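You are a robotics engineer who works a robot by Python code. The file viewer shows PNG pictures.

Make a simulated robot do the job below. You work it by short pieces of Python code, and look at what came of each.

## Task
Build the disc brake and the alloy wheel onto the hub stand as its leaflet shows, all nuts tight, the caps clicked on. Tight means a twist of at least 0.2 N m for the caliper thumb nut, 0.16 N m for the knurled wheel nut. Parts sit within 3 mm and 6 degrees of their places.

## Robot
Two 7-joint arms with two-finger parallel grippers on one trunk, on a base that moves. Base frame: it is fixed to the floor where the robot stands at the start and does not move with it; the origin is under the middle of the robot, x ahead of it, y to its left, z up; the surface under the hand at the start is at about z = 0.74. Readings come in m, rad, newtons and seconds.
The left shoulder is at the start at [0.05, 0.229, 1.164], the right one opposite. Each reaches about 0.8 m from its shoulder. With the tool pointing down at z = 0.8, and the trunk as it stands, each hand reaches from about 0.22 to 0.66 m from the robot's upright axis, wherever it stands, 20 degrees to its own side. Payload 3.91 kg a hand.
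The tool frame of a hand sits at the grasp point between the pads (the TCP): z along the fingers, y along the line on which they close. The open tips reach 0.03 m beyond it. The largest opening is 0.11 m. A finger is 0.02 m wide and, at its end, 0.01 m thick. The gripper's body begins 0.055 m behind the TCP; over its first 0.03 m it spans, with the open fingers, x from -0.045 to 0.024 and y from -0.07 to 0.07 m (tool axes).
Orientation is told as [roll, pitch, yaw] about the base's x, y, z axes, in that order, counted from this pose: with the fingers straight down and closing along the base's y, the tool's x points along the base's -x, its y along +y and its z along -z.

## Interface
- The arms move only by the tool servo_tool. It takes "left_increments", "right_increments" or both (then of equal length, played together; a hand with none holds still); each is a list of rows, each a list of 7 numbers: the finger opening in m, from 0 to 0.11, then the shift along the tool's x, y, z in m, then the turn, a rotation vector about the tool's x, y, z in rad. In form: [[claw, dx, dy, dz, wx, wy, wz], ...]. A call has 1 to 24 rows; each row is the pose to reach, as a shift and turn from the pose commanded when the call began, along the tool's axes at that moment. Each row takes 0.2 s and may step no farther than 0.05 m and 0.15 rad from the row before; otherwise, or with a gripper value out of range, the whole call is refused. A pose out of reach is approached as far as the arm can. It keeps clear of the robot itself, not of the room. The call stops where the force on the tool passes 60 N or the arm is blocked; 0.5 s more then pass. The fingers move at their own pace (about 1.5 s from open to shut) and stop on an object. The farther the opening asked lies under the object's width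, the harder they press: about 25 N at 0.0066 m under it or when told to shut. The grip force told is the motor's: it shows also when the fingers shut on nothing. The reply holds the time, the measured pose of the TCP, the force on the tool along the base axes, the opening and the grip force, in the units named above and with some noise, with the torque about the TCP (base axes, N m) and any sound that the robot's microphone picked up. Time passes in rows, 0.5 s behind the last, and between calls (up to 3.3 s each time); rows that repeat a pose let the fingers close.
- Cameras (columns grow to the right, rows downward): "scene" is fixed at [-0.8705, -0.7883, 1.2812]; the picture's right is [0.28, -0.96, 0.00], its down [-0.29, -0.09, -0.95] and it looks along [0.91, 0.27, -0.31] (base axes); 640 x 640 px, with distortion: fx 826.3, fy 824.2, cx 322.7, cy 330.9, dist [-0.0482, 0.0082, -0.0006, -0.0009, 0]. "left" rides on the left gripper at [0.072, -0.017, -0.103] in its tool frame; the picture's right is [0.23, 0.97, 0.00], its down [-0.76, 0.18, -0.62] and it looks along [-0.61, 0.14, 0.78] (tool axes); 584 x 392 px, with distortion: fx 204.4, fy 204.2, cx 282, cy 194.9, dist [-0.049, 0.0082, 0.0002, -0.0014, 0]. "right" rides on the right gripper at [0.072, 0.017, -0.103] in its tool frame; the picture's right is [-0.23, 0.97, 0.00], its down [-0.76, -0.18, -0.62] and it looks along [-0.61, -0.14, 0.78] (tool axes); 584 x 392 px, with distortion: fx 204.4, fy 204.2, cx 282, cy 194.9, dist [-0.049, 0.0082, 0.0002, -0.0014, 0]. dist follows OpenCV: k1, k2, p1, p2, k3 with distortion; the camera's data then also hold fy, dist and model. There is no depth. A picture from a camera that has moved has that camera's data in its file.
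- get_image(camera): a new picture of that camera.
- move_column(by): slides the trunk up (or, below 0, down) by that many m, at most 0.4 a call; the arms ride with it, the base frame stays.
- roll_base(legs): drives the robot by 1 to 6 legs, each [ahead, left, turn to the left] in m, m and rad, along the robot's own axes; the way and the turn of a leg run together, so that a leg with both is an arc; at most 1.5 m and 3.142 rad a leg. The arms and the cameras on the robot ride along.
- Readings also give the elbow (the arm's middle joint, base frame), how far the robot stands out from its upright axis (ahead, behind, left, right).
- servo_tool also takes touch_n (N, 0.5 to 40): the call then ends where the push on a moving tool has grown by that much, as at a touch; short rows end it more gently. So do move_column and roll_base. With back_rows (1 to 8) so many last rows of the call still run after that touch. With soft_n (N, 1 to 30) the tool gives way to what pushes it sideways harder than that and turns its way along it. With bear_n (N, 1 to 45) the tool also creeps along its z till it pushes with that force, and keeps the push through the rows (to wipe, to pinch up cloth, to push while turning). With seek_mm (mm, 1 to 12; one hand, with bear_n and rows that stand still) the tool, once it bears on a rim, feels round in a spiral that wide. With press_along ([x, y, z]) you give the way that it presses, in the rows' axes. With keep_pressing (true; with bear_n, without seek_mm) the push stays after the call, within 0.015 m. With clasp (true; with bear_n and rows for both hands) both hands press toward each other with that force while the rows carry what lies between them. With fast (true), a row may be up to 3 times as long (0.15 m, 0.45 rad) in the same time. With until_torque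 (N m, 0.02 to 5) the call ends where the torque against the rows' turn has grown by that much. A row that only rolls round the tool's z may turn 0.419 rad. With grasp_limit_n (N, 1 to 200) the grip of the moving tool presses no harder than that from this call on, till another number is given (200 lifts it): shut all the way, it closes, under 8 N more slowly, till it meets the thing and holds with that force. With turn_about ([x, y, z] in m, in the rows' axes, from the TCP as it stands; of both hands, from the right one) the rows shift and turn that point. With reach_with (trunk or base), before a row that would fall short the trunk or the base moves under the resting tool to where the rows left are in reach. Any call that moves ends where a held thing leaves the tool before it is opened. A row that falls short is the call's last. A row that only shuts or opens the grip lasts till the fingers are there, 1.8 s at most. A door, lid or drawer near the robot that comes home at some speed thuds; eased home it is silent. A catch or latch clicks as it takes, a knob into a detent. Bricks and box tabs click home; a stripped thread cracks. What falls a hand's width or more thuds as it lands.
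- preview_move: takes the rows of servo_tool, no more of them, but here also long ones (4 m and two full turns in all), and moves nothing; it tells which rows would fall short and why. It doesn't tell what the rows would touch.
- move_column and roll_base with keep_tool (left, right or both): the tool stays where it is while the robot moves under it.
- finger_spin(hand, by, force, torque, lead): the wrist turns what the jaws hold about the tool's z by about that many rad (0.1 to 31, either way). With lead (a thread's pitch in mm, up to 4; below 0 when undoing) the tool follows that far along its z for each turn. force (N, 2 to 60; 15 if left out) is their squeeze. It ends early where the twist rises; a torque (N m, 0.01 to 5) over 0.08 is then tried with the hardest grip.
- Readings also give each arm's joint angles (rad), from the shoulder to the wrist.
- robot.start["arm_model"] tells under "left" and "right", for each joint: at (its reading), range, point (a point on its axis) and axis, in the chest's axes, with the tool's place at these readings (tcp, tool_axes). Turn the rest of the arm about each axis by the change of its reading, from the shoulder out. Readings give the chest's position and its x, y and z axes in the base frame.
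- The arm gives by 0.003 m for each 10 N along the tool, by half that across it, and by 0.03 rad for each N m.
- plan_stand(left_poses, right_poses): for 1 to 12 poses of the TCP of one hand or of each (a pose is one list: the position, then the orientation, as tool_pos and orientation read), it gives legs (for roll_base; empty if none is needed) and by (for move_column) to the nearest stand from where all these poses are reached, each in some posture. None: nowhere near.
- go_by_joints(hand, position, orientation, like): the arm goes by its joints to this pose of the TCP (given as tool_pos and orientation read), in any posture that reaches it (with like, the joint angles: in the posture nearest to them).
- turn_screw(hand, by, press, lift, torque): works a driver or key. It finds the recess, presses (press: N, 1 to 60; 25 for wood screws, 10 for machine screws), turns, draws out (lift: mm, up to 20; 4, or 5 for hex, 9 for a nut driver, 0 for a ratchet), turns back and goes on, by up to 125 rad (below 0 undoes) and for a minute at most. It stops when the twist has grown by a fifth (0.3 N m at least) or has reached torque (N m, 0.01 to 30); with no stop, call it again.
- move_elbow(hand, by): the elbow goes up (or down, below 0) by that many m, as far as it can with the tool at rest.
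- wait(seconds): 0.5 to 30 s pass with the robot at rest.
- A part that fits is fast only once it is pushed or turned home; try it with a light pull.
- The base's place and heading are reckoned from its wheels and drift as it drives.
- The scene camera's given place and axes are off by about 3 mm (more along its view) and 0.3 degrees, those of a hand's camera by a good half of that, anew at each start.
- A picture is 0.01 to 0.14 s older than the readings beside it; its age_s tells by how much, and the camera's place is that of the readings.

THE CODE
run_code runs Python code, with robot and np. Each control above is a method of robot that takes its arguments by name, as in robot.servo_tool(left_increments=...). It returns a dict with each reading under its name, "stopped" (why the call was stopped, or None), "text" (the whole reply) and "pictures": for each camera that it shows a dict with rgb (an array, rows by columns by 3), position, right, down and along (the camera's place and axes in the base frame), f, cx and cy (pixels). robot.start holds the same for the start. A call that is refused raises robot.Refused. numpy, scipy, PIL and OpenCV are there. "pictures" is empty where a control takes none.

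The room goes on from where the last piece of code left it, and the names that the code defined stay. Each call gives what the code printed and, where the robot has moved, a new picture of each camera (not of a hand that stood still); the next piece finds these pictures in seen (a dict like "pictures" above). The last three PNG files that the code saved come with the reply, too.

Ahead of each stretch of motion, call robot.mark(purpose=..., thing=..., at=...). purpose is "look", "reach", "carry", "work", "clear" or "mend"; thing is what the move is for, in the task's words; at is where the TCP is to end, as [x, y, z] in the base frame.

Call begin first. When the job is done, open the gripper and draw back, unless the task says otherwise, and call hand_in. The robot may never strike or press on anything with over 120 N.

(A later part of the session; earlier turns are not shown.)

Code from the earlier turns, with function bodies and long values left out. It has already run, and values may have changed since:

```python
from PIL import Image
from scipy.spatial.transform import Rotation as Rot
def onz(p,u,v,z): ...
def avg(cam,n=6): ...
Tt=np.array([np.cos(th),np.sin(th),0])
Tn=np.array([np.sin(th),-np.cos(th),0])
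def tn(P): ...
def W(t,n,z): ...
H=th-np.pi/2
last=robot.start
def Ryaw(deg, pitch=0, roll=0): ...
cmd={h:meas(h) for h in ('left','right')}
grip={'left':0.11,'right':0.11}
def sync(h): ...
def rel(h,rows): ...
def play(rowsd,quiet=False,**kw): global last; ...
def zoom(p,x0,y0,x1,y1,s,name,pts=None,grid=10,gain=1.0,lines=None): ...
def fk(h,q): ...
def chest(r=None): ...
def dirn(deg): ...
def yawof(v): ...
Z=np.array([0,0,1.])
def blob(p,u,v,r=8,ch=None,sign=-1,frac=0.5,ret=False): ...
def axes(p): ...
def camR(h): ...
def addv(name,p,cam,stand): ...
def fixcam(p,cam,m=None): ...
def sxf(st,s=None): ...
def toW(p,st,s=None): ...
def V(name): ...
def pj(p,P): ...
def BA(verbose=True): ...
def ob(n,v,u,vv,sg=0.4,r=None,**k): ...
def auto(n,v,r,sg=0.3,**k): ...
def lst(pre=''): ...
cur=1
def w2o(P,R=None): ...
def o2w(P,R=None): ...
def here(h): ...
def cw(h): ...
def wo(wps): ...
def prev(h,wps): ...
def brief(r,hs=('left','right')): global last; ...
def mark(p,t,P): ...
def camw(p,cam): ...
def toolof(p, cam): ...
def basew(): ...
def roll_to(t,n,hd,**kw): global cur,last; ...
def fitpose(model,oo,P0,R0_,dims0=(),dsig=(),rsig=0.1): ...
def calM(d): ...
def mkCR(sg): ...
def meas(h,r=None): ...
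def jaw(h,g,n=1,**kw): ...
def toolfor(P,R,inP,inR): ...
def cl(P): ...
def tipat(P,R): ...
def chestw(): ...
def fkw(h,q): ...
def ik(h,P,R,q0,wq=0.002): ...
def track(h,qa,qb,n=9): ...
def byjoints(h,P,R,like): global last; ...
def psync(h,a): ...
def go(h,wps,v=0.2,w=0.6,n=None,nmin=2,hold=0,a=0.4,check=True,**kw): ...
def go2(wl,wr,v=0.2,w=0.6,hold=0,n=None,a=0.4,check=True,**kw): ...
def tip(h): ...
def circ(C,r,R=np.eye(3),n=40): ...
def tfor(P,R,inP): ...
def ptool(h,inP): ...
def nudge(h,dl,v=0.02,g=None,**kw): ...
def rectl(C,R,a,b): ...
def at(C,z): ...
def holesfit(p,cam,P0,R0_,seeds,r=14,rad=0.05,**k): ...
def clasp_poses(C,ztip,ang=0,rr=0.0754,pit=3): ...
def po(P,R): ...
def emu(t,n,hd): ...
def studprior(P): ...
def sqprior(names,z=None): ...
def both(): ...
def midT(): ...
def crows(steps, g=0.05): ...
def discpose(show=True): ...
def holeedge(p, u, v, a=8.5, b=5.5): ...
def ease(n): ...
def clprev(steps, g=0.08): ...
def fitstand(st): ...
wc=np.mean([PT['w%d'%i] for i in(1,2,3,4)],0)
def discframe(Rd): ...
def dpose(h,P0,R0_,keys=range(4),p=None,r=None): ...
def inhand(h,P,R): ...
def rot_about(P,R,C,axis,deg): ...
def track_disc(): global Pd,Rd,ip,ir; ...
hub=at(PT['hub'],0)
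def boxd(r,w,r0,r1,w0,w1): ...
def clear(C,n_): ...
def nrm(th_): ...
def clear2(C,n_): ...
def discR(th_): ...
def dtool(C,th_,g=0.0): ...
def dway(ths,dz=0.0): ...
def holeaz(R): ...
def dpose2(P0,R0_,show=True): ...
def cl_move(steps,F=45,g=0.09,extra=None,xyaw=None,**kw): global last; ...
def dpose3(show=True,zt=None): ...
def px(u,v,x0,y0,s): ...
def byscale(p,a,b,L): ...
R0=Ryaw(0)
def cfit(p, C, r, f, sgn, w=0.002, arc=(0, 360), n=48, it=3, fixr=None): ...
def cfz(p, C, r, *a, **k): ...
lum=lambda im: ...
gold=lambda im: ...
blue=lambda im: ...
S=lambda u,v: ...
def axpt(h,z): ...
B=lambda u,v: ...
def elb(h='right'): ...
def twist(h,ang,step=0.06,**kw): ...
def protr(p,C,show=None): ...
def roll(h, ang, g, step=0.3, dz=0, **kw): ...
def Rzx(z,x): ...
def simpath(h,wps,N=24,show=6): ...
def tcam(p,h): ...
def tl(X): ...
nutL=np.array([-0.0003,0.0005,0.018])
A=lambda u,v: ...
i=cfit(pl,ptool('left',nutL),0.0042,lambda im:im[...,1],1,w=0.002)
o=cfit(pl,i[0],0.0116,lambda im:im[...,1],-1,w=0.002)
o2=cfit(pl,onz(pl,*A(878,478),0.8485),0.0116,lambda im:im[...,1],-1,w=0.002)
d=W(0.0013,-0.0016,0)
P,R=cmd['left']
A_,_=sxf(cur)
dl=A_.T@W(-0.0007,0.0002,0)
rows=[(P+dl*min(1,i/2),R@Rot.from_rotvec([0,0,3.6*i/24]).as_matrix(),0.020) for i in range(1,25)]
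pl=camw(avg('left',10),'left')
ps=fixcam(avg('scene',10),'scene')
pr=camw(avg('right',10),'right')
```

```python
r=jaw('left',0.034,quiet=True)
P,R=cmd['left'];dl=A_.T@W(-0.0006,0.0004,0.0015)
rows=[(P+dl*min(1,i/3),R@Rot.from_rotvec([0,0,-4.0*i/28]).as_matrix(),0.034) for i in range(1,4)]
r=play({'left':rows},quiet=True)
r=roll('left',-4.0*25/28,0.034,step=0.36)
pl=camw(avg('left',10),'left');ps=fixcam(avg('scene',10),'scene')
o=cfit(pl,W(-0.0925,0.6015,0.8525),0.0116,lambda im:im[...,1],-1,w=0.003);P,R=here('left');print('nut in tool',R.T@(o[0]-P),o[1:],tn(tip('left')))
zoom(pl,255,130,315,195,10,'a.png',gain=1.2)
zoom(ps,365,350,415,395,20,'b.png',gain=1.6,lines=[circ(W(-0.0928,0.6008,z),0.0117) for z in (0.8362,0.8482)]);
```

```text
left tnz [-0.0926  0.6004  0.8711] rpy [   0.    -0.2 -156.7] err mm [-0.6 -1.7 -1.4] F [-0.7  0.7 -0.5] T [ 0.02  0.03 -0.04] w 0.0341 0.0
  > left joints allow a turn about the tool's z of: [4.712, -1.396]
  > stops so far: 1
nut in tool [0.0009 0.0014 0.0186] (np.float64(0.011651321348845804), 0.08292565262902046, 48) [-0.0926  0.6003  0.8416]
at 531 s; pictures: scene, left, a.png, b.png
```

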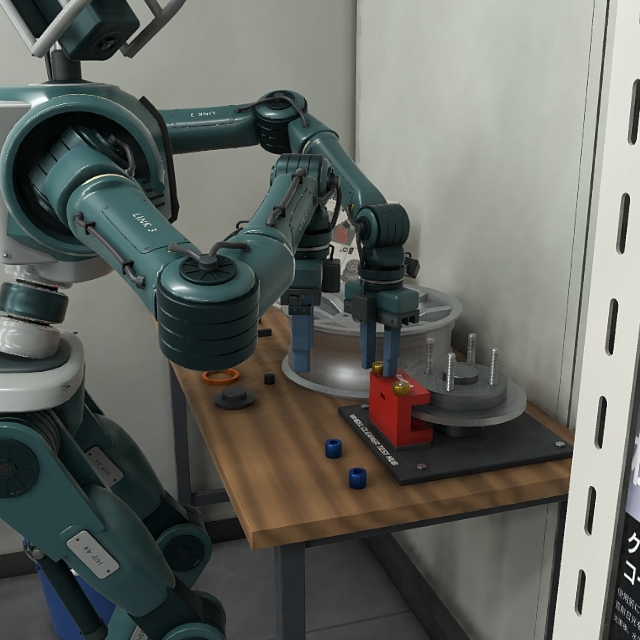

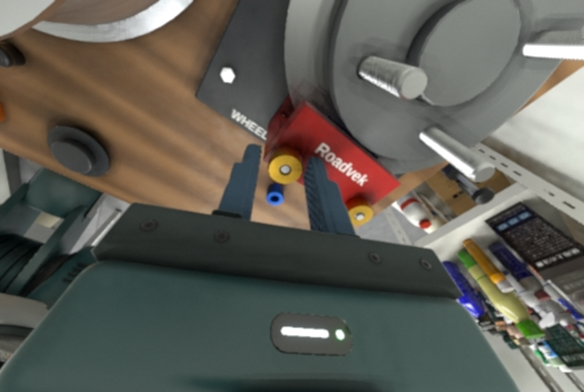

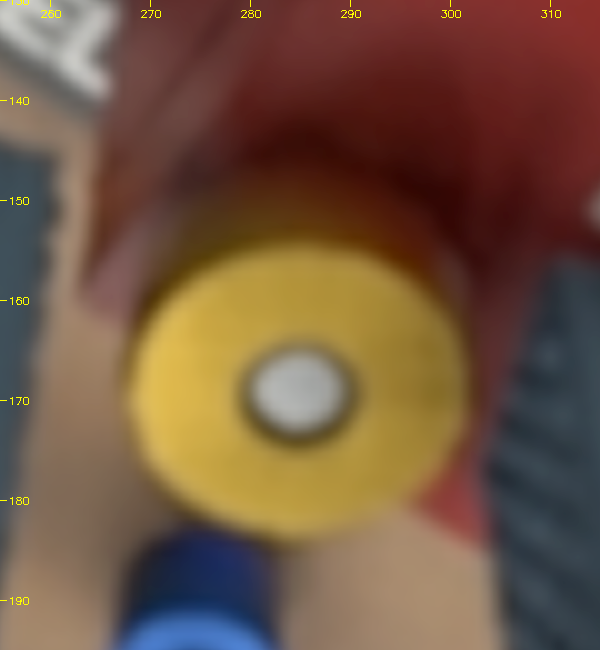

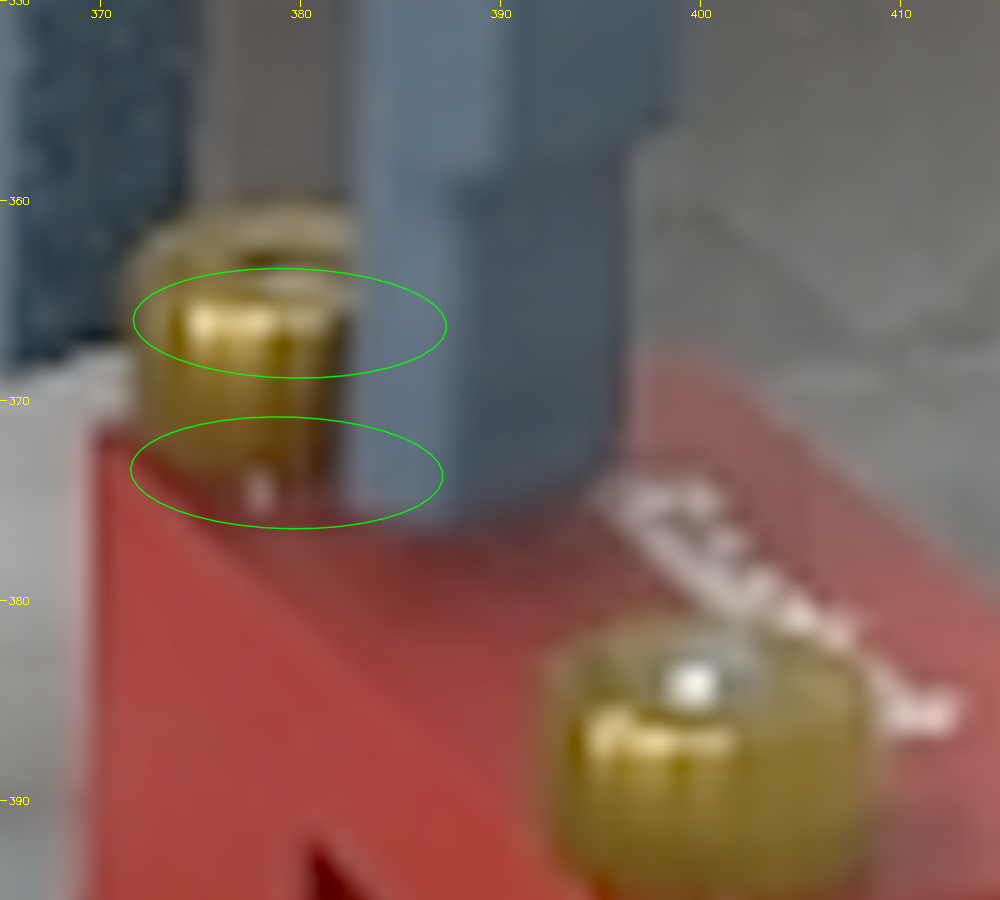

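```python
r=nudge('left',[R@np.array([0.0009,0.0008,-0.0022])],v=0.02)
r=robot.finger_spin(hand='left',by=24,force=15,torque=0.26,lead=1.25);sync('left');grip['left']=r['left_grip_width'];brief(r,['left'])
print(elb('left'),tn(tip('left')))
pl=camw(avg('left',10),'left');ps=fixcam(avg('scene',10),'scene')
zoom(pl,255,130,315,195,10,'a.png',gain=1.2)
zoom(ps,365,350,415,395,20,'b.png',gain=1.6,lines=[circ(W(-0.0928,0.6008,z),0.0117) for z in (0.8362,0.8482)]);
```

```text
left tnz [-0.0924  0.6009  0.8737] rpy [   0.    -0.2 -156.7] err mm [-0.  -2.3 -1.1] F [-0.4 -0.4 -0.3] T [-0.02 -0.01  0.03] w 0.0341 0.0
  > left joints allow a turn about the tool's z of: [4.712, -1.396]
  > stops so far: 1
left tnz [-0.0929  0.6002  0.8685] rpy [  0.2   0.3 -47.6] err mm [0. 0. 0.] F [-0.5  0.   0. ] T [-0.03 -0.01  0.  ] w 0.0381 0.0
  > left_mean force: [0.25, 0.01, 0.05]
  > right_mean force: [-0.09, 0.05, 0.15]
  > stops so far: 1
  > fingers rolled: 20.071
  > strokes: 7
[0.1938 0.5335 1.1261] [-0.0928  0.6002  0.839 ]
at 593 s; pictures: scene, left, a.png, b.png
```

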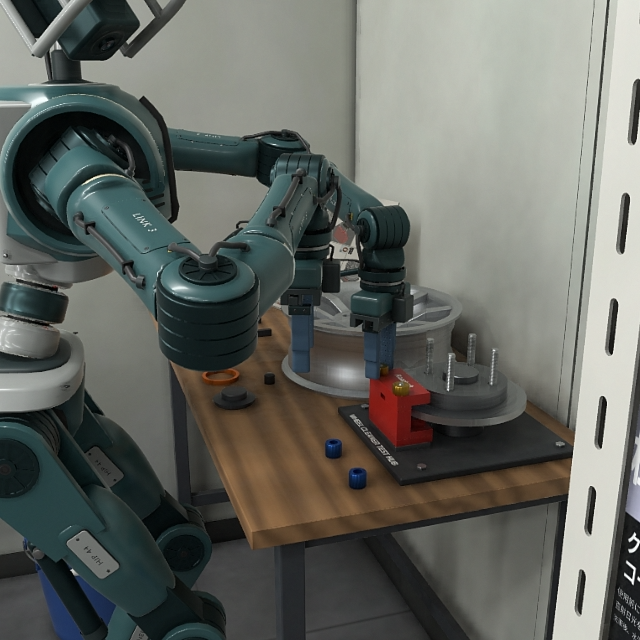

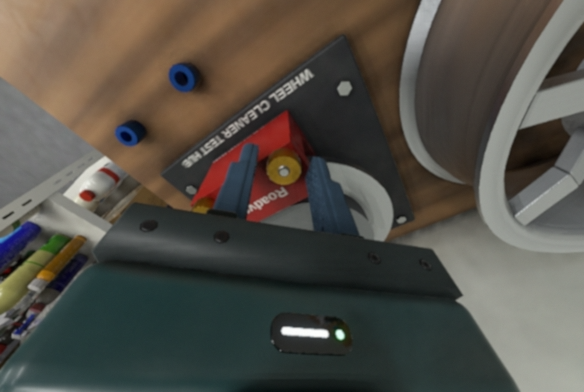

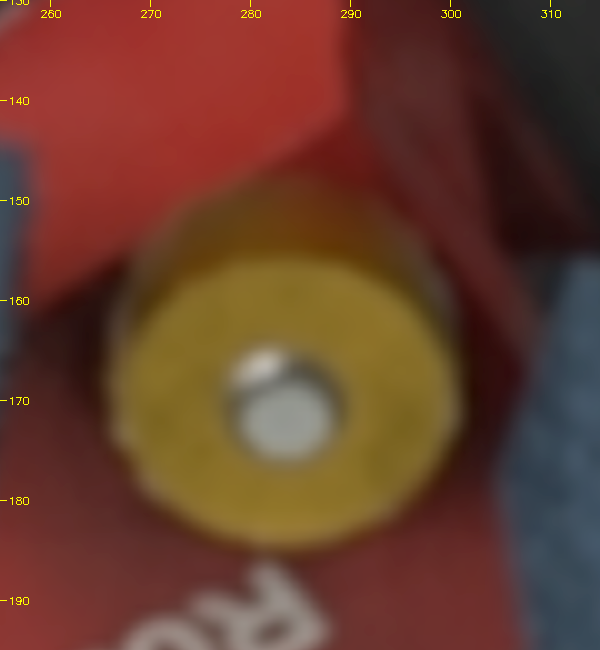

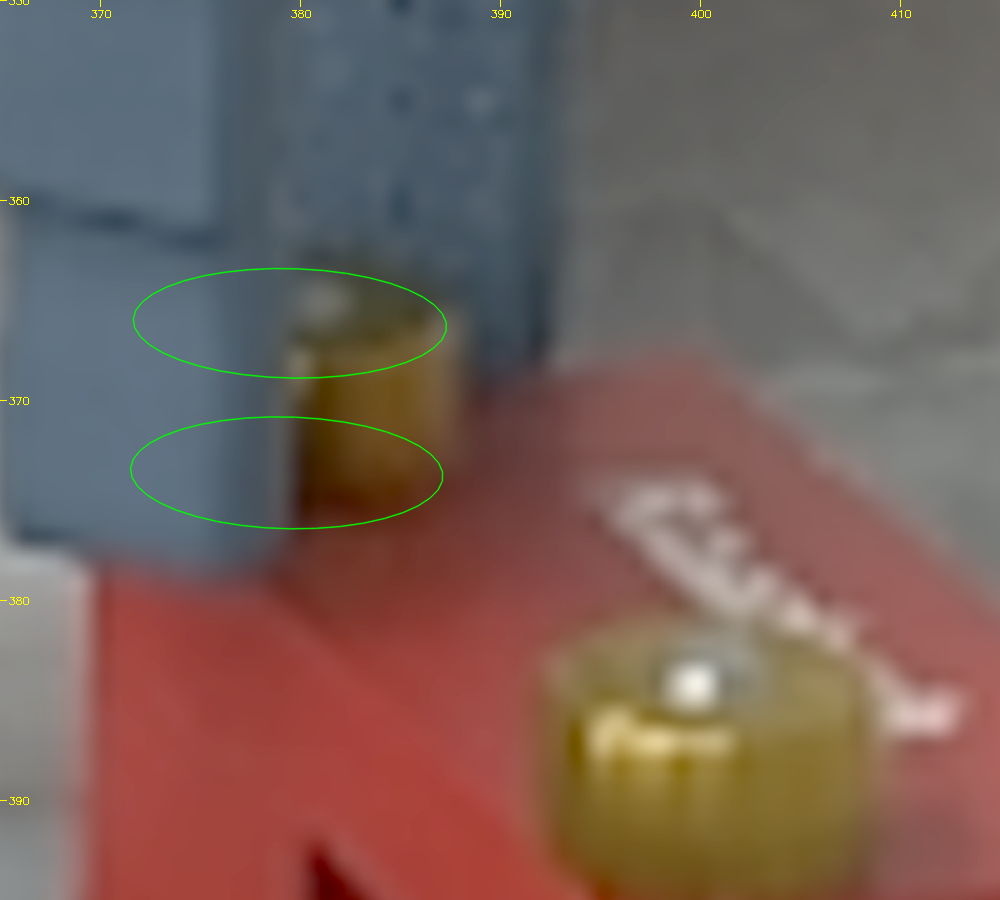

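```python
r=roll('left',-2.4,0.034,step=0.4,dz=0.0)
r=jaw('left',0.0)
T0=np.array(r['left_torque'])
r=roll('left',2.4,0.0,step=0.1,until_torque=0.27)
print(T0,r['left_torque'],tn(tip('left')))
```

```text
left tnz [-0.0934  0.6006  0.8697] rpy [ 0.3 -0.3 90.1] err mm [-0.5  0.4  1.2] F [-0.2 -1.1 -0.7] T [ 0.    0.   -0.01] w 0.0343 0.0
  > left joints allow a turn about the tool's z of: [2.793, -3.142]
  > stops so far: 1
left tnz [-0.0923  0.6016  0.87  ] rpy [ 0.1 -0.4 90.1] err mm [0.6 1.3 1.4] F [0.5 1.6 0.2] T [-0.05 -0.05  0.01] w 0.0238 24.6
  > left_mean force: [0.27, -0.79, 0.06]
  > right_mean force: [0.18, 0.1, -0.17]
  > left joints allow a turn about the tool's z of: [2.793, -3.142]
  > stops so far: 1
left tnz [-0.0932  0.6008  0.869 ] rpy [ 0.  -0.3 86.2] err mm [0. 0. 0.] F [-0.1  0.7 -0.1] T [-0.15  0.06 -0.03] w 0.0236 24.4
  > left joints allow a turn about the tool's z of: [2.618, -3.142]
  > stops so far: 1
  > stopped in row 3 (left hand): the torque grew by the amount asked; the commanded pose is now the measured one
STOPPED stopped in row 3 (left hand): the torque grew by the amount asked; the commanded pose is now the measured one
[-0.07  0.01  0.01] [-0.09, -0.13, -0.03] [-0.0931  0.6008  0.8395]
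at 596 s; pictures: scene, left
```

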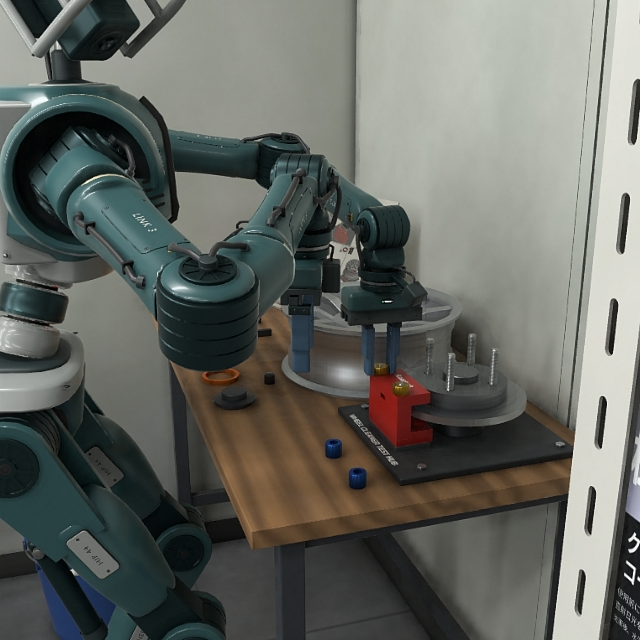

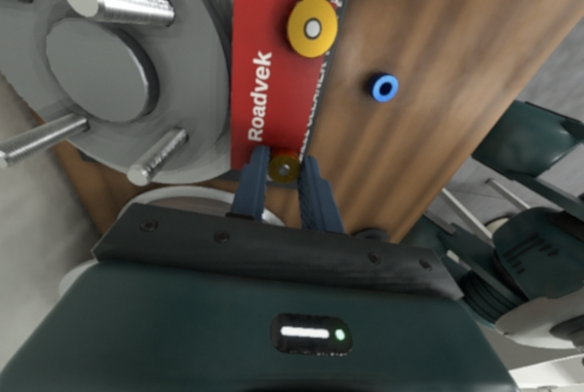

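```python
mark('clear','second caliper thumb nut',cw('left')[0]+Z*0.06)
r=jaw('left',0.036,quiet=True)
P,R=cw('left')
r=go('left',[(P+Z*0.06,R,0.036)],v=0.1,a=0)
ringC=W(0.222,0.42,0.748)
wl=[(W(0.05,0.62,0.99),Ryaw(150),0.045),(W(0.17,0.66,1.0),Ryaw(205),0.045),(W(0.29,0.70,1.0),Ryaw(262),0.045)]
simpath('left',wl)
mark('reach','wheel',wl[-1][0])
r=go('left',wl,v=0.16,w=0.7,a=0.4);print(last['left_joint angles'],elb('left'))
Ph=tipat(at(ringC,0.785),R0)
wr=[(W(0.0,0.43,0.92),Ryaw(-10),0.085),(Ph+Z*0.04,R0,0.085),(Ph,R0,0.085)]
simpath('right',wr)
mark('reach','orange ring',tipat(at(ringC,0.742),R0))
r=go('right',wr,v=0.16,a=0.4,hold=1);print(elb('right'))
pr=camw(avg('right',8),'right');ps=fixcam(avg('scene',8),'scene');pl=camw(avg('left',8),'left')
zoom(pr,215,90,355,200,8,'a.png',gain=1.2);zoom(ps,355,345,445,425,10,'b.png',gain=1.6);
```

```text
left tnz [-0.0941  0.6013  0.9301] rpy [-0.  -0.2 86.3] err mm [-0.9  0.5  1.1] F [-0.4  0.1  0.7] T [ 0.    0.01 -0.03] w 0.0353 0.1
  > left joints allow a turn about the tool's z of: [2.793, -3.142]
  > stops so far: 1
3 [ 1.6   0.15 -1.66  1.48 -1.53  1.49  0.24] err 0.0 margin 0.51 elbow [0.26 0.54 1.17] wrist [-0.03  0.61  1.14]
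7 [ 1.66  0.36 -1.64  1.64 -1.49  1.53  0.72] err 0.0 margin 0.48 elbow [0.32 0.53 1.19] wrist [0.04 0.62 1.17]
11 [ 1.7   0.55 -1.66  1.69 -1.47  1.54  1.12] err 0.0 margin 0.47 elbow [0.38 0.52 1.19] wrist [0.1  0.64 1.18]
15 [ 1.72  0.7  -1.68  1.68 -1.46  1.55  1.49] err 0.0 margin 0.46 elbow [0.42 0.49 1.19] wrist [0.17 0.66 1.19]
19 [ 1.73  0.82 -1.7   1.61 -1.46  1.55  1.85] err 0.0 margin 0.45 elbow [0.45 0.47 1.19] wrist [0.24 0.68 1.19]
23 [ 1.74  0.89 -1.72  1.52 -1.47  1.56  2.13] err 0.0 margin 0.45 elbow [0.47 0.46 1.19] wrist [0.29 0.7  1.19]
left tnz [0.2919 0.6982 0.999 ] rpy [  0.1   0.2 -97.8] err mm [ 1.9 -1.8 -1. ] F [-0.4 -0.1  0.8] T [0.02 0.03 0.  ] w 0.0445 0.1
  > left joints allow a turn about the tool's z of: [5.061, -0.873]
  > stops so far: 1
[1.745, 0.901, -1.724, 1.532, -1.464, 1.56, 2.145] [0.4714 0.4567 1.1896]
3 [ 0.88  0.84 -0.93  2.44  1.34 -1.96  1.62] err 0.0 margin 0.05 elbow [-0.43  0.35  1.03] wrist [-0.16  0.44  1.14]
7 [ 0.95  0.5  -1.14  2.35  1.23 -2.01  1.8 ] err 0.0 margin 0.0 elbow [-0.35  0.41  1.  ] wrist [-0.07  0.43  1.12]
11 [ 0.98  0.21 -1.28  2.17  1.14 -1.99  1.86] err 0.0 margin 0.01 elbow [-0.26  0.45  0.99] wrist [0.01 0.43 1.11]
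15 [ 0.97 -0.05 -1.4   1.91  1.04 -1.92  1.82] err 0.0 margin 0.09 elbow [-0.18  0.45  0.99] wrist [0.1  0.43 1.08]
19 [ 0.97 -0.3  -1.49  1.58  0.98 -1.81  1.72] err 0.0 margin 0.1 elbow [-0.11  0.44  0.99] wrist [0.19 0.42 1.05]
23 [ 0.94 -0.39 -1.61  1.36  0.96 -1.64  1.66] err 0.0 margin 0.01 elbow [-0.08  0.43  0.99] wrist [0.22 0.42 1.  ]
Traceback (most recent call last):
  File "code162", line 14, in <module>
    r=go('right',wr,v=0.16,a=0.4,hold=1);print(elb('right'))
  File "code37", line 9, in go
    if 'every row' not in t: raise Exception(t)
                             ^^^^^^^^^^^^^^^^^^
Exception: right hand would fall short: row 9 (row 9: the arm would meet the robot's body; short by 0.007 m and 0.0 rad; no clear posture reaches the last pose from here; it does with the base 0.0 m ahead and 0.1 to the left; it does with the tool turned by [0.262, -0.052, 0.0] rad about the base axes; with reach_with the robot looks for a place from which the rows are in reach)
at 603 s; pictures: scene, left
```

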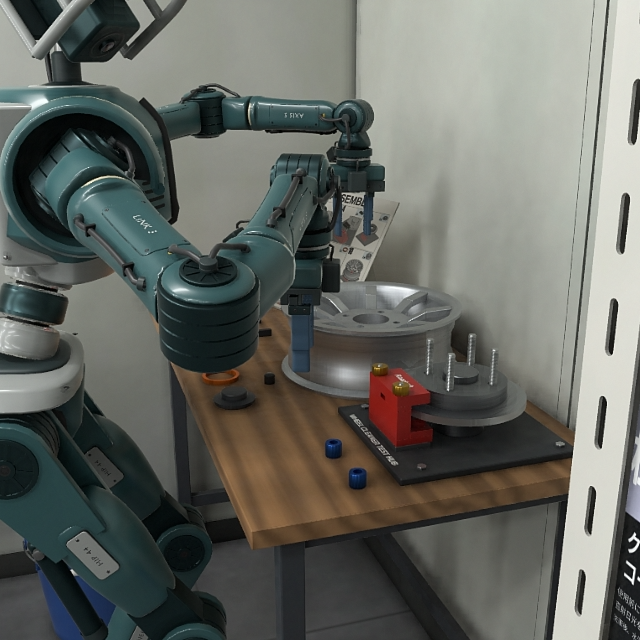

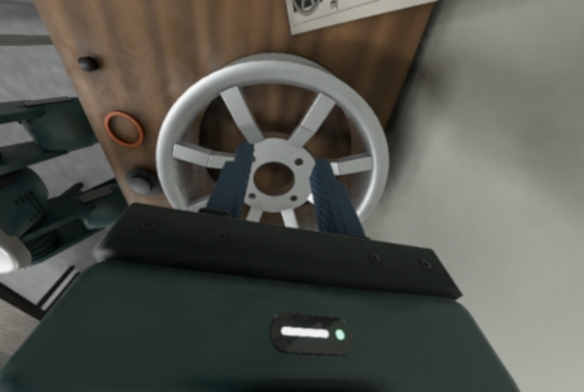

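```python
b,hd=basew();print(tn(b),np.degrees(hd-H))
def pv(h,wps):
    t=robot.preview_move(**{h+'_increments':rel(h,wo(wps))})['text'];return 'ok' if 'every row' in t else t[:170]
bt=tn(b)
for hdg in (3,6,9,12):
    E=emu(bt[0],bt[1],hdg)
    wr=[(W(0.0,0.46,0.92),Ryaw(-10),0.085),(Ph+Z*0.04,R0,0.085),(tipat(at(ringC,0.742),R0),R0,0.085)]
    print(hdg,'ring',pv('right',[E(*w) for w in wr]))
```

```text
[0.0356 0.1643 0.    ] -4.6663516214761875
3 ring ok
6 ring ok
9 ring ok
12 ring ok
at 603 s; pictures: scene
```

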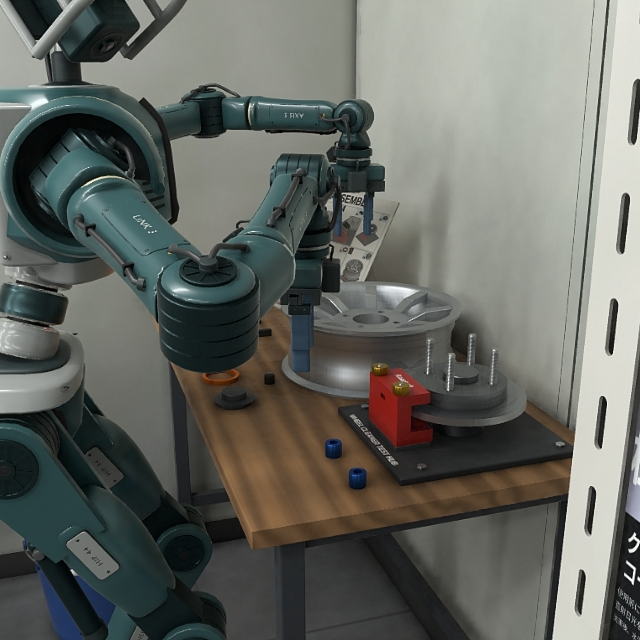

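```python
pl=camw(avg('left',10),'left');ps=fixcam(avg('scene',10),'scene')
def dphi(a): a=np.radians(a);return Tt*np.cos(a)+Tn*np.sin(a)
print(tn(wc),tn(hub))
ln=[]
for k in range(8):
    a=20.9+45*k;ln.append([at(wc,0.8334)+dphi(a)*0.07,at(wc,0.855)+dphi(a)*0.143])
zoom(pl,150,45,400,230,4.5,'a.png',gain=1.0,lines=ln+[circ(at(wc,0.862),0.165),circ(at(wc,0.8334),0.07)]);
zoom(ps,325,275,470,345,8,'b.png',gain=1.2,lines=[]);
def wposes(C,dz,phi=-24.1,rg=0.115,zt=0.825,rot=0):
    RLw=Ryaw(90-phi+rot);RRw=Ryaw(-90-phi+rot)
    return (tipat(at(C,zt+dz)+dphi(phi-rot)*rg,RLw),RLw,0.04),(tipat(at(C,zt+dz)-dphi(phi-rot)*rg,RRw),RRw,0.04)
def pv2(wl,wr):
    t=robot.preview_move(left_increments=rel('left',wo(wl)),right_increments=rel('right',wo(wr)))['text'];return 'ok' if 'every row' in t else t[:330]
for hdg in (0,3,5,8):
    E=emu(bt[0],bt[1],hdg)
    seq=[wposes(wc,0.1),wposes(wc,0),wposes(wc,0.165),wposes((wc+hub)/2,0.165),wposes(hub,0.165,rot=-1.6),wposes(hub,0.01,rot=-1.6)]
    print(hdg,pv2([E(W(0.29,0.68,1.0),Ryaw(190),0.04)]+[E(*s[0]) for s in seq],[E(W(-0.1,0.6,0.98),Ryaw(-30),0.04)]+[E(*s[1]) for s in seq]))
```

```text
[0.1818 0.6927 0.8334] [-0.1339  0.7148  0.    ]
0 ok
3 ok
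5 ok
8 ok
at 603 s; pictures: scene, a.png, b.png
```

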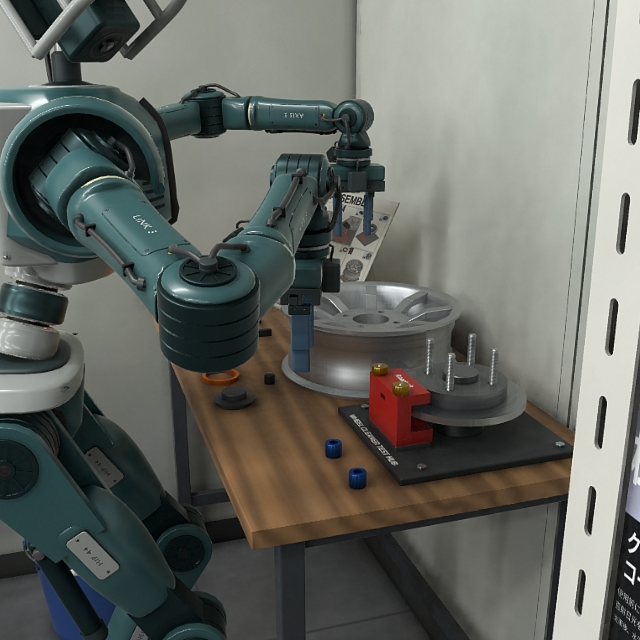

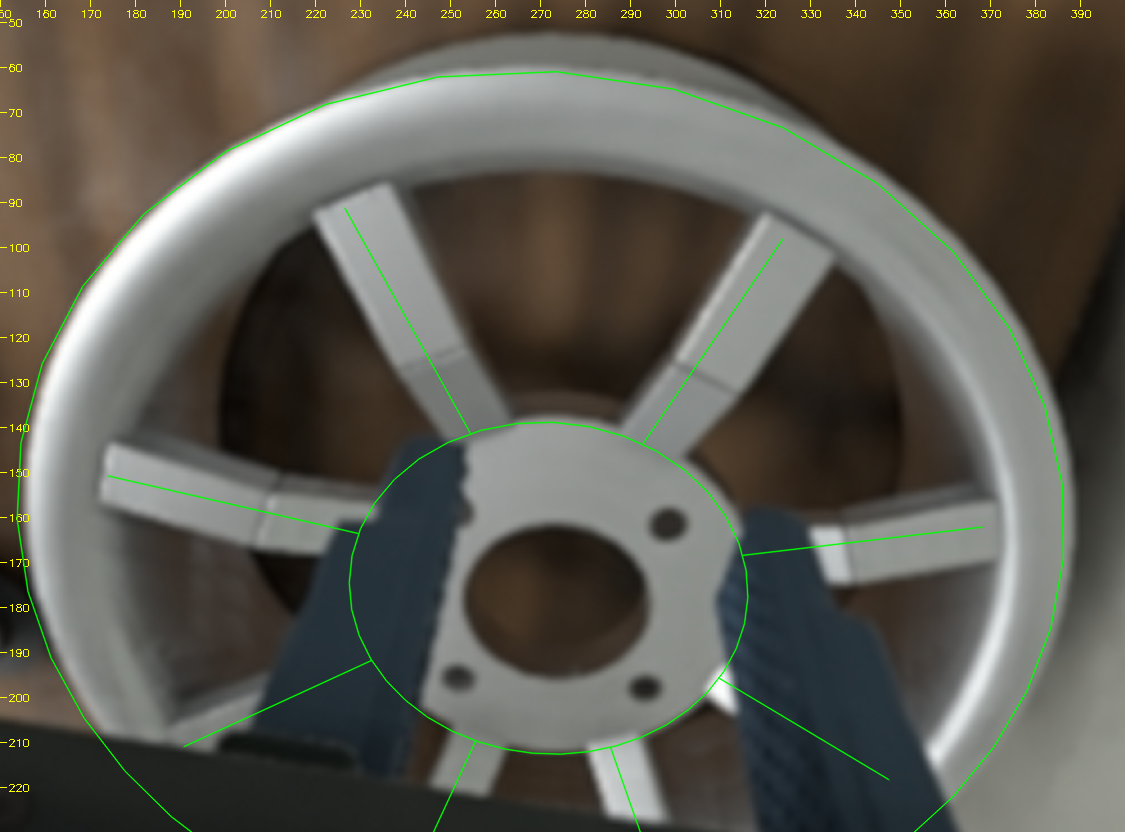

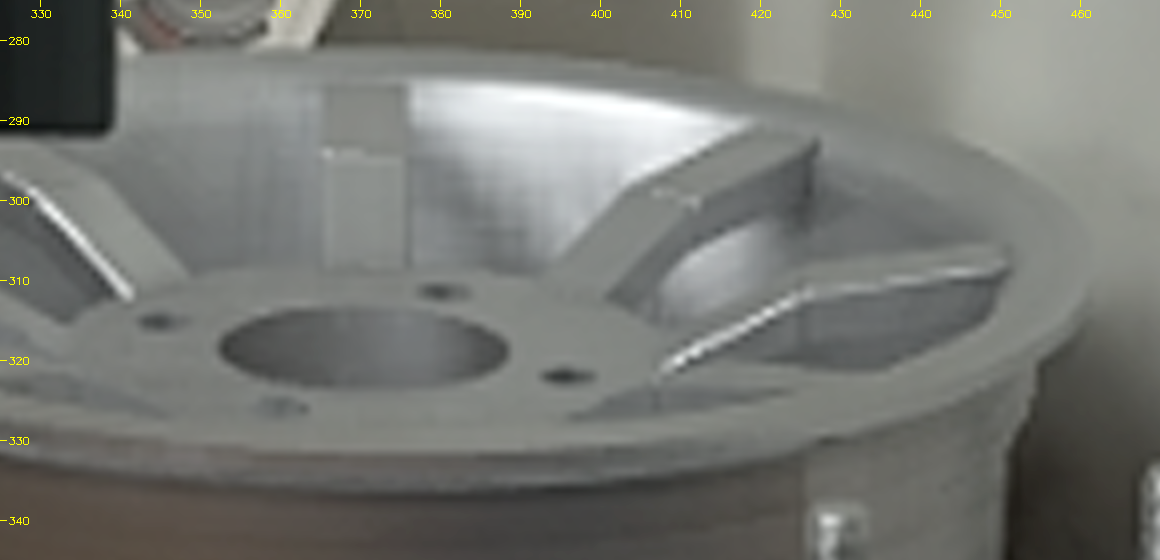

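```python
mark('reach','orange ring',tipat(at(ringC,0.742),R0))
roll_to(bt[0]+0.002,bt[1]-0.002,4,keep_tool='left')
wr=[(W(0.0,0.46,0.92),Ryaw(-5),0.085),(Ph+Z*0.04,R0,0.085),(Ph,R0,0.085)]
r=go('right',wr,v=0.16,a=0.4,hold=1);print(elb('right'))
pr=camw(avg('right',8),'right');ps=fixcam(avg('scene',8),'scene');pl2=camw(avg('left',8),'left')
zoom(pr,215,90,355,200,8,'a.png',gain=1.2);zoom(ps,355,345,445,425,10,'b.png',gain=1.6);
```

```text
left tnz [0.2898 0.6975 0.9991] rpy [ -0.1  -0.1 -97.8] err mm [0. 0. 0.] F [ 0.1  0.9 -0.7] T [-0.03  0.01  0.01] w 0.0445 0.1
right tnz [-0.1928  0.4742  0.9589] rpy [  0.2   0.2 -11.4] err mm [0. 0. 0.] F [ 0.1 -0.4  0.2] T [-0.02  0.01 -0.04] w 0.0802 0.0
  > stops so far: 1
base [0.0375 0.1602 0.    ] 3.870719525973074 stand 5
right tnz [0.2227 0.4193 0.8144] rpy [-0.  -0.1 -0. ] err mm [ 0.7 -0.7 -0.1] F [-0.8  0.4  0.7] T [ 0.01 -0.02 -0.01] w 0.0851 0.1
  > right joints allow a turn about the tool's z of: [1.396, -4.887]
  > stops so far: 1
[-0.0711  0.472   1.0125]
at 609 s; pictures: scene, right, a.png, b.png
```

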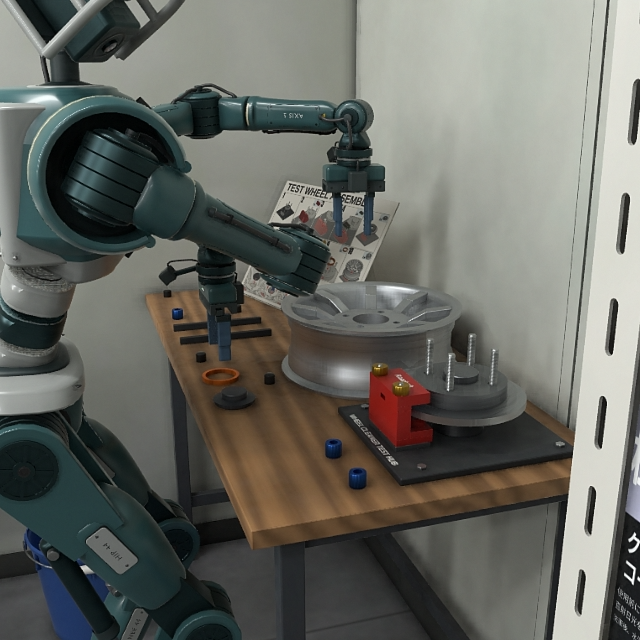

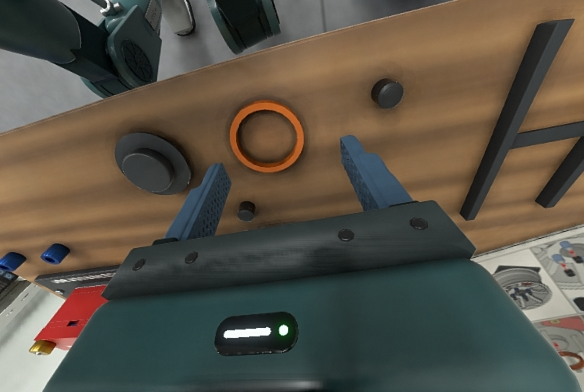

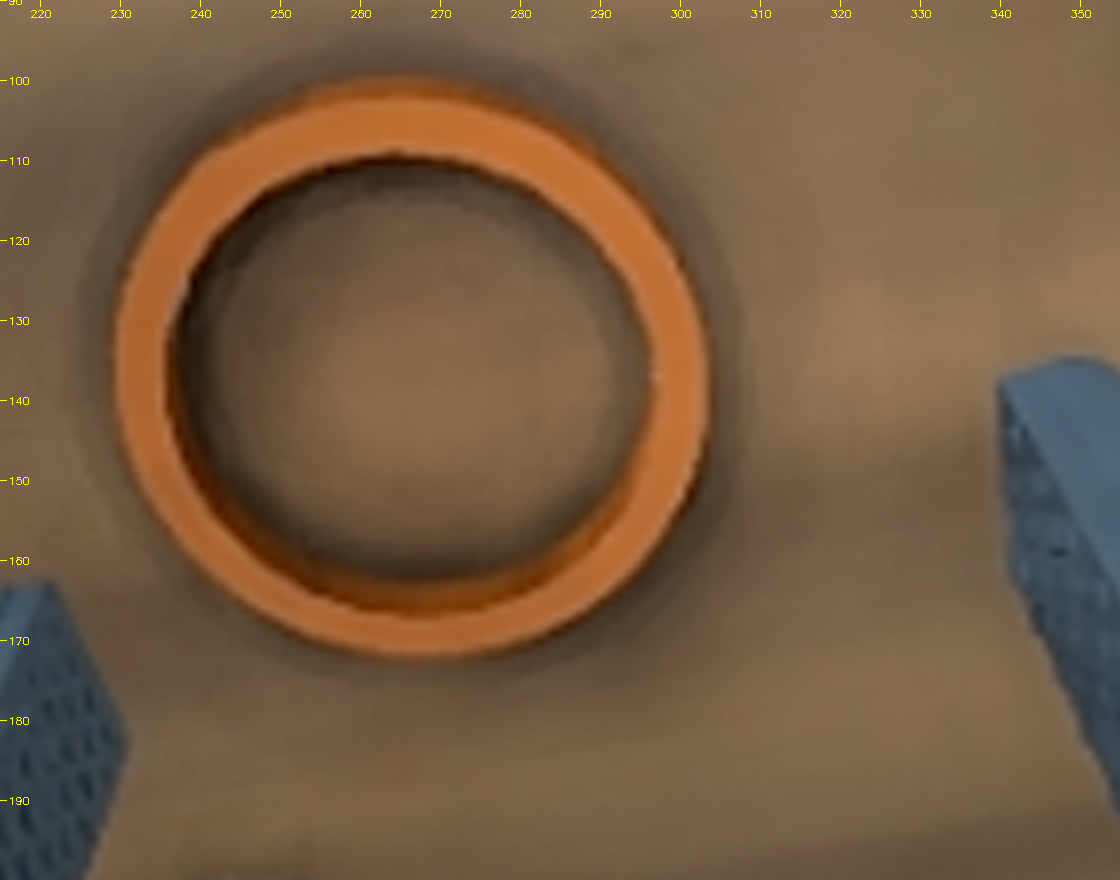

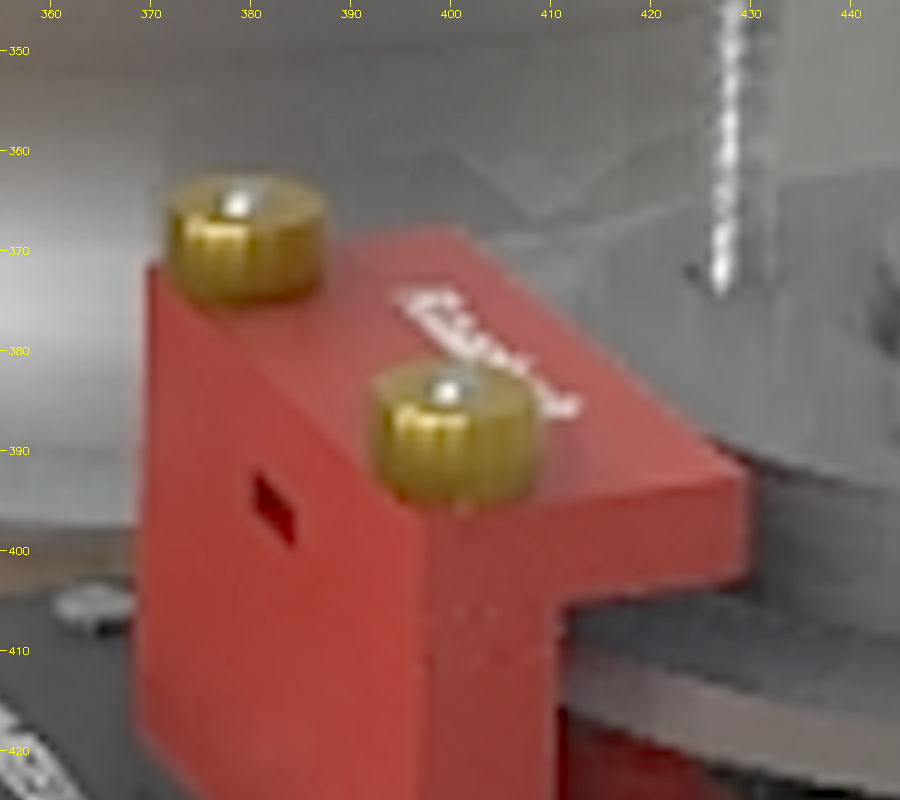

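```python
p_ring=pr;ps5=ps
org=lambda im:im[...,0]-im[...,2]
for z in (0.748,0.750):
    C0=onz(pr,266.5,137,z)
    i=cfit(pr,C0,0.0268,lambda im:im[...,0],1,w=0.003);o=cfit(pr,i[0],0.033,lambda im:im[...,0],-1,w=0.002,arc=(-20,200));print(z,tn(i[0]),i[1:],tn(o[0]),o[1:])
b_=cfit(pr,at(i[0],0.74),0.033,org,-1,w=0.002,arc=(215,325),fixr=o[1]);print('bottom outer',tn(b_[0]),b_[1:])
zoom(ps,185,345,285,415,11,'b.png',gain=1.4,lines=[circ(at(i[0],0.749),0.033),circ(at(i[0],0.74),0.033)]);
zoom(pr,105,120,275,230,7,'a.png',gain=1.8);
zoom(pr,360,65,420,125,12,'c.png',gain=1.8);
i2=cfit(pl2,at(wc,0.8334),0.034,lum,1,w=0.004);i1=cfit(pl,at(wc,0.8334),0.034,lum,1,w=0.004);print(tn(i1[0]),i1[1:],tn(i2[0]),i2[1:])
```

```text
0.748 [0.2093 0.4165 0.748 ] (np.float64(0.027085380021446594), 0.0899829286778557, 48) [0.2094 0.4165 0.748 ] (np.float64(0.03262649569854826), 0.052159654053585136, 48)
0.75 [0.2096 0.4157 0.75  ] (np.float64(0.02676786813363119), 0.08882414033574253, 48) [0.2097 0.4157 0.75  ] (np.float64(0.032243419099450714), 0.048215009545566484, 48)
bottom outer [0.2088 0.4165 0.74  ] (np.float64(0.032243419099450714), 0.20314610771161173, 48)
[0.1836 0.6952 0.8334] (np.float64(0.032790170723120876), 0.09499062382686135, 48) [0.1817 0.6937 0.8334] (np.float64(0.032874957056165895), 0.09646877867918596, 48)
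at 609 s; pictures: b.png, a.png, c.png
```

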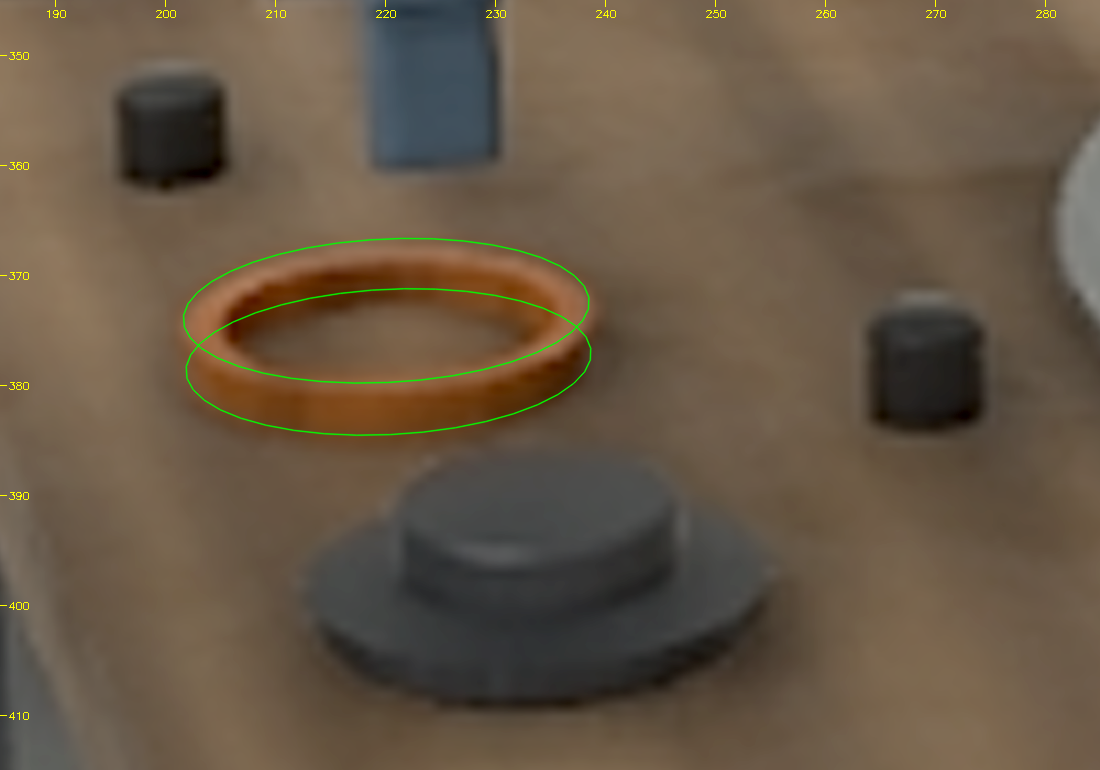

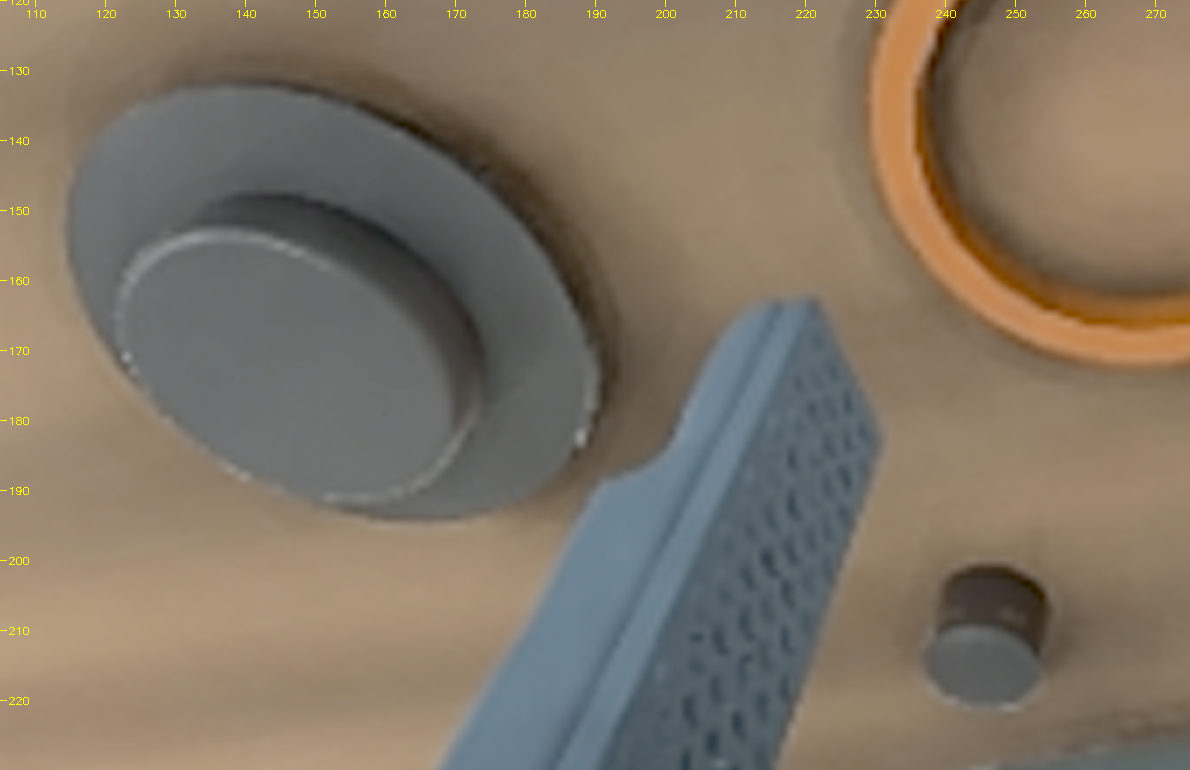

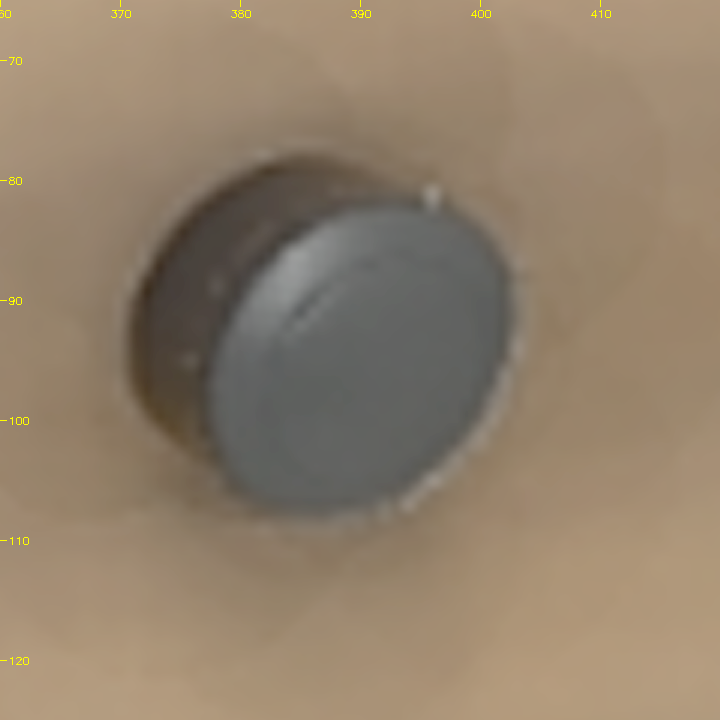

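```python
ringC=W(0.2094,0.4164,0.748)
d=ringC-axpt('right',0.748);dz=0.7398-tip('right')[2]
r=nudge('right',[d+Z*dz*0.55,d+Z*(dz+0.008)],v=0.06,g=0.078)
r=nudge('right',[-Z*0.008],v=0.015,touch_n=3)
pr=camw(avg('right',6),'right')
i=cfit(pr,ringC,0.027,lambda im:im[...,0],1,w=0.003);print('offset',tn(i[0]-axpt('right',0.748)),i[1:],tn(tip('right')))
```

```text
right tnz [0.2088 0.4177 0.7786] rpy [-0.1 -0.2 -0. ] err mm [-0.4  1.1  1.2] F [-1.   0.   0.4] T [0.01 0.01 0.01] w 0.0781 0.0
  > right joints allow a turn about the tool's z of: [1.396, -4.887]
  > stops so far: 1
right tnz [0.2103 0.417  0.7713] rpy [-0.1 -0.1 -0. ] err mm [1.  0.3 1.9] F [ 0.1 -0.  -0.8] T [0.   0.01 0.01] w 0.0781 0.0
  > right joints allow a turn about the tool's z of: [1.396, -4.887]
  > stops so far: 1
offset [-0.     -0.0002  0.    ] (np.float64(0.027252776168162973), 0.07994512414983071, 48) [0.2102 0.417  0.7418]
at 611 s; pictures: scene, right
```

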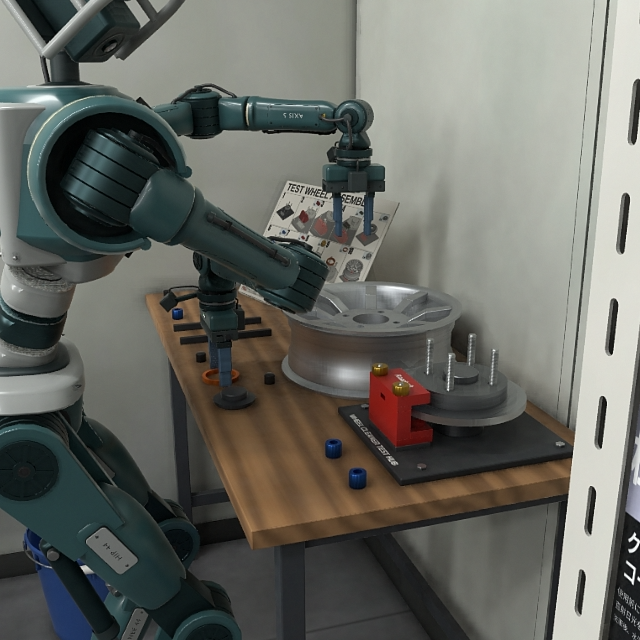

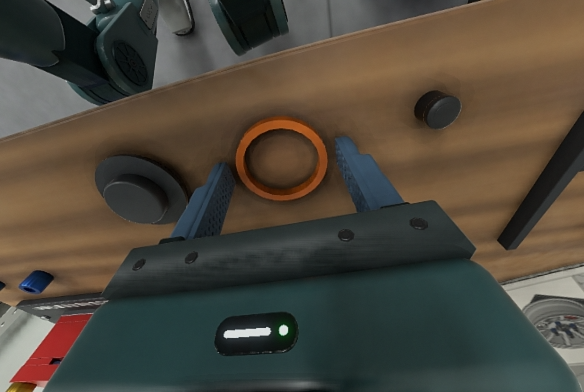

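```python
r=nudge('right',[-Z*0.002],v=0.01,touch_n=3)
if r['stopped']: r=nudge('right',[Z*0.0004],v=0.01)
GR=0.0615
r=jaw('right',GR,n=2)
pr=camw(avg('right',6),'right');Pg_,Rg_=here('right')
i=cfit(pr,ringC,0.027,lambda im:im[...,0],1,w=0.003);ringT=Rg_.T@(i[0]-Pg_);print(ringT,i[1:],tn(tip('right')))
z1=zoom(pr,220,105,350,215,5,None,gain=1.3)
Pt=at(hub,0.8415+0.008+0.012)-R0@ringT
mark('carry','orange ring',Pt-Z*0.023)
r=nudge('right',[Z*0.04],v=0.05)
pr=camw(avg('right',6),'right');P,R=here('right')
i=cfit(pr,ptool('right',ringT),0.027,lambda im:im[...,0],1,w=0.003);print(R.T@(i[0]-P),i[1:])
z2=zoom(pr,220,105,350,215,5,None,gain=1.3);Image.fromarray(np.hstack([z1,z2])).save('a.png')
```

```text
right tnz [0.2104 0.4171 0.7681] rpy [ 0.  -0.1 -0. ] err mm [1.1 0.4 0.7] F [-0.3  0.4  2.9] T [ 0.02 -0.11  0.02] w 0.0781 0.0
  > right joints allow a turn about the tool's z of: [1.396, -4.887]
  > stops so far: 1
right tnz [0.2106 0.417  0.7681] rpy [-0.  -0.1 -0. ] err mm [1.3 0.3 0.7] F [-0.9  0.2  3.4] T [ 0.04 -0.02 -0.01] w 0.065 14.3
  > left_mean force: [-0.19, -0.31, -0.05]
  > right_mean force: [0.22, -0.14, 2.9]
  > right joints allow a turn about the tool's z of: [1.396, -4.887]
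  > stops so far: 1
[ 0.0001 -0.0003  0.0201] (np.float64(0.027069967606215405), 0.07910360542302125, 48) [0.2106 0.417  0.7386]
right tnz [0.2093 0.4183 0.8088] rpy [-0.1 -0.1 -0.1] err mm [0.1 1.7 1.4] F [-0.8  1.   0.1] T [-0.01 -0.04 -0.03] w 0.065 13.7
  > right joints allow a turn about the tool's z of: [1.396, -4.887]
  > stops so far: 1
[ 0.0001 -0.0002  0.0201] (np.float64(0.02706072242951908), 0.09355732680068826, 41)
at 615 s; pictures: scene, right, a.png
```

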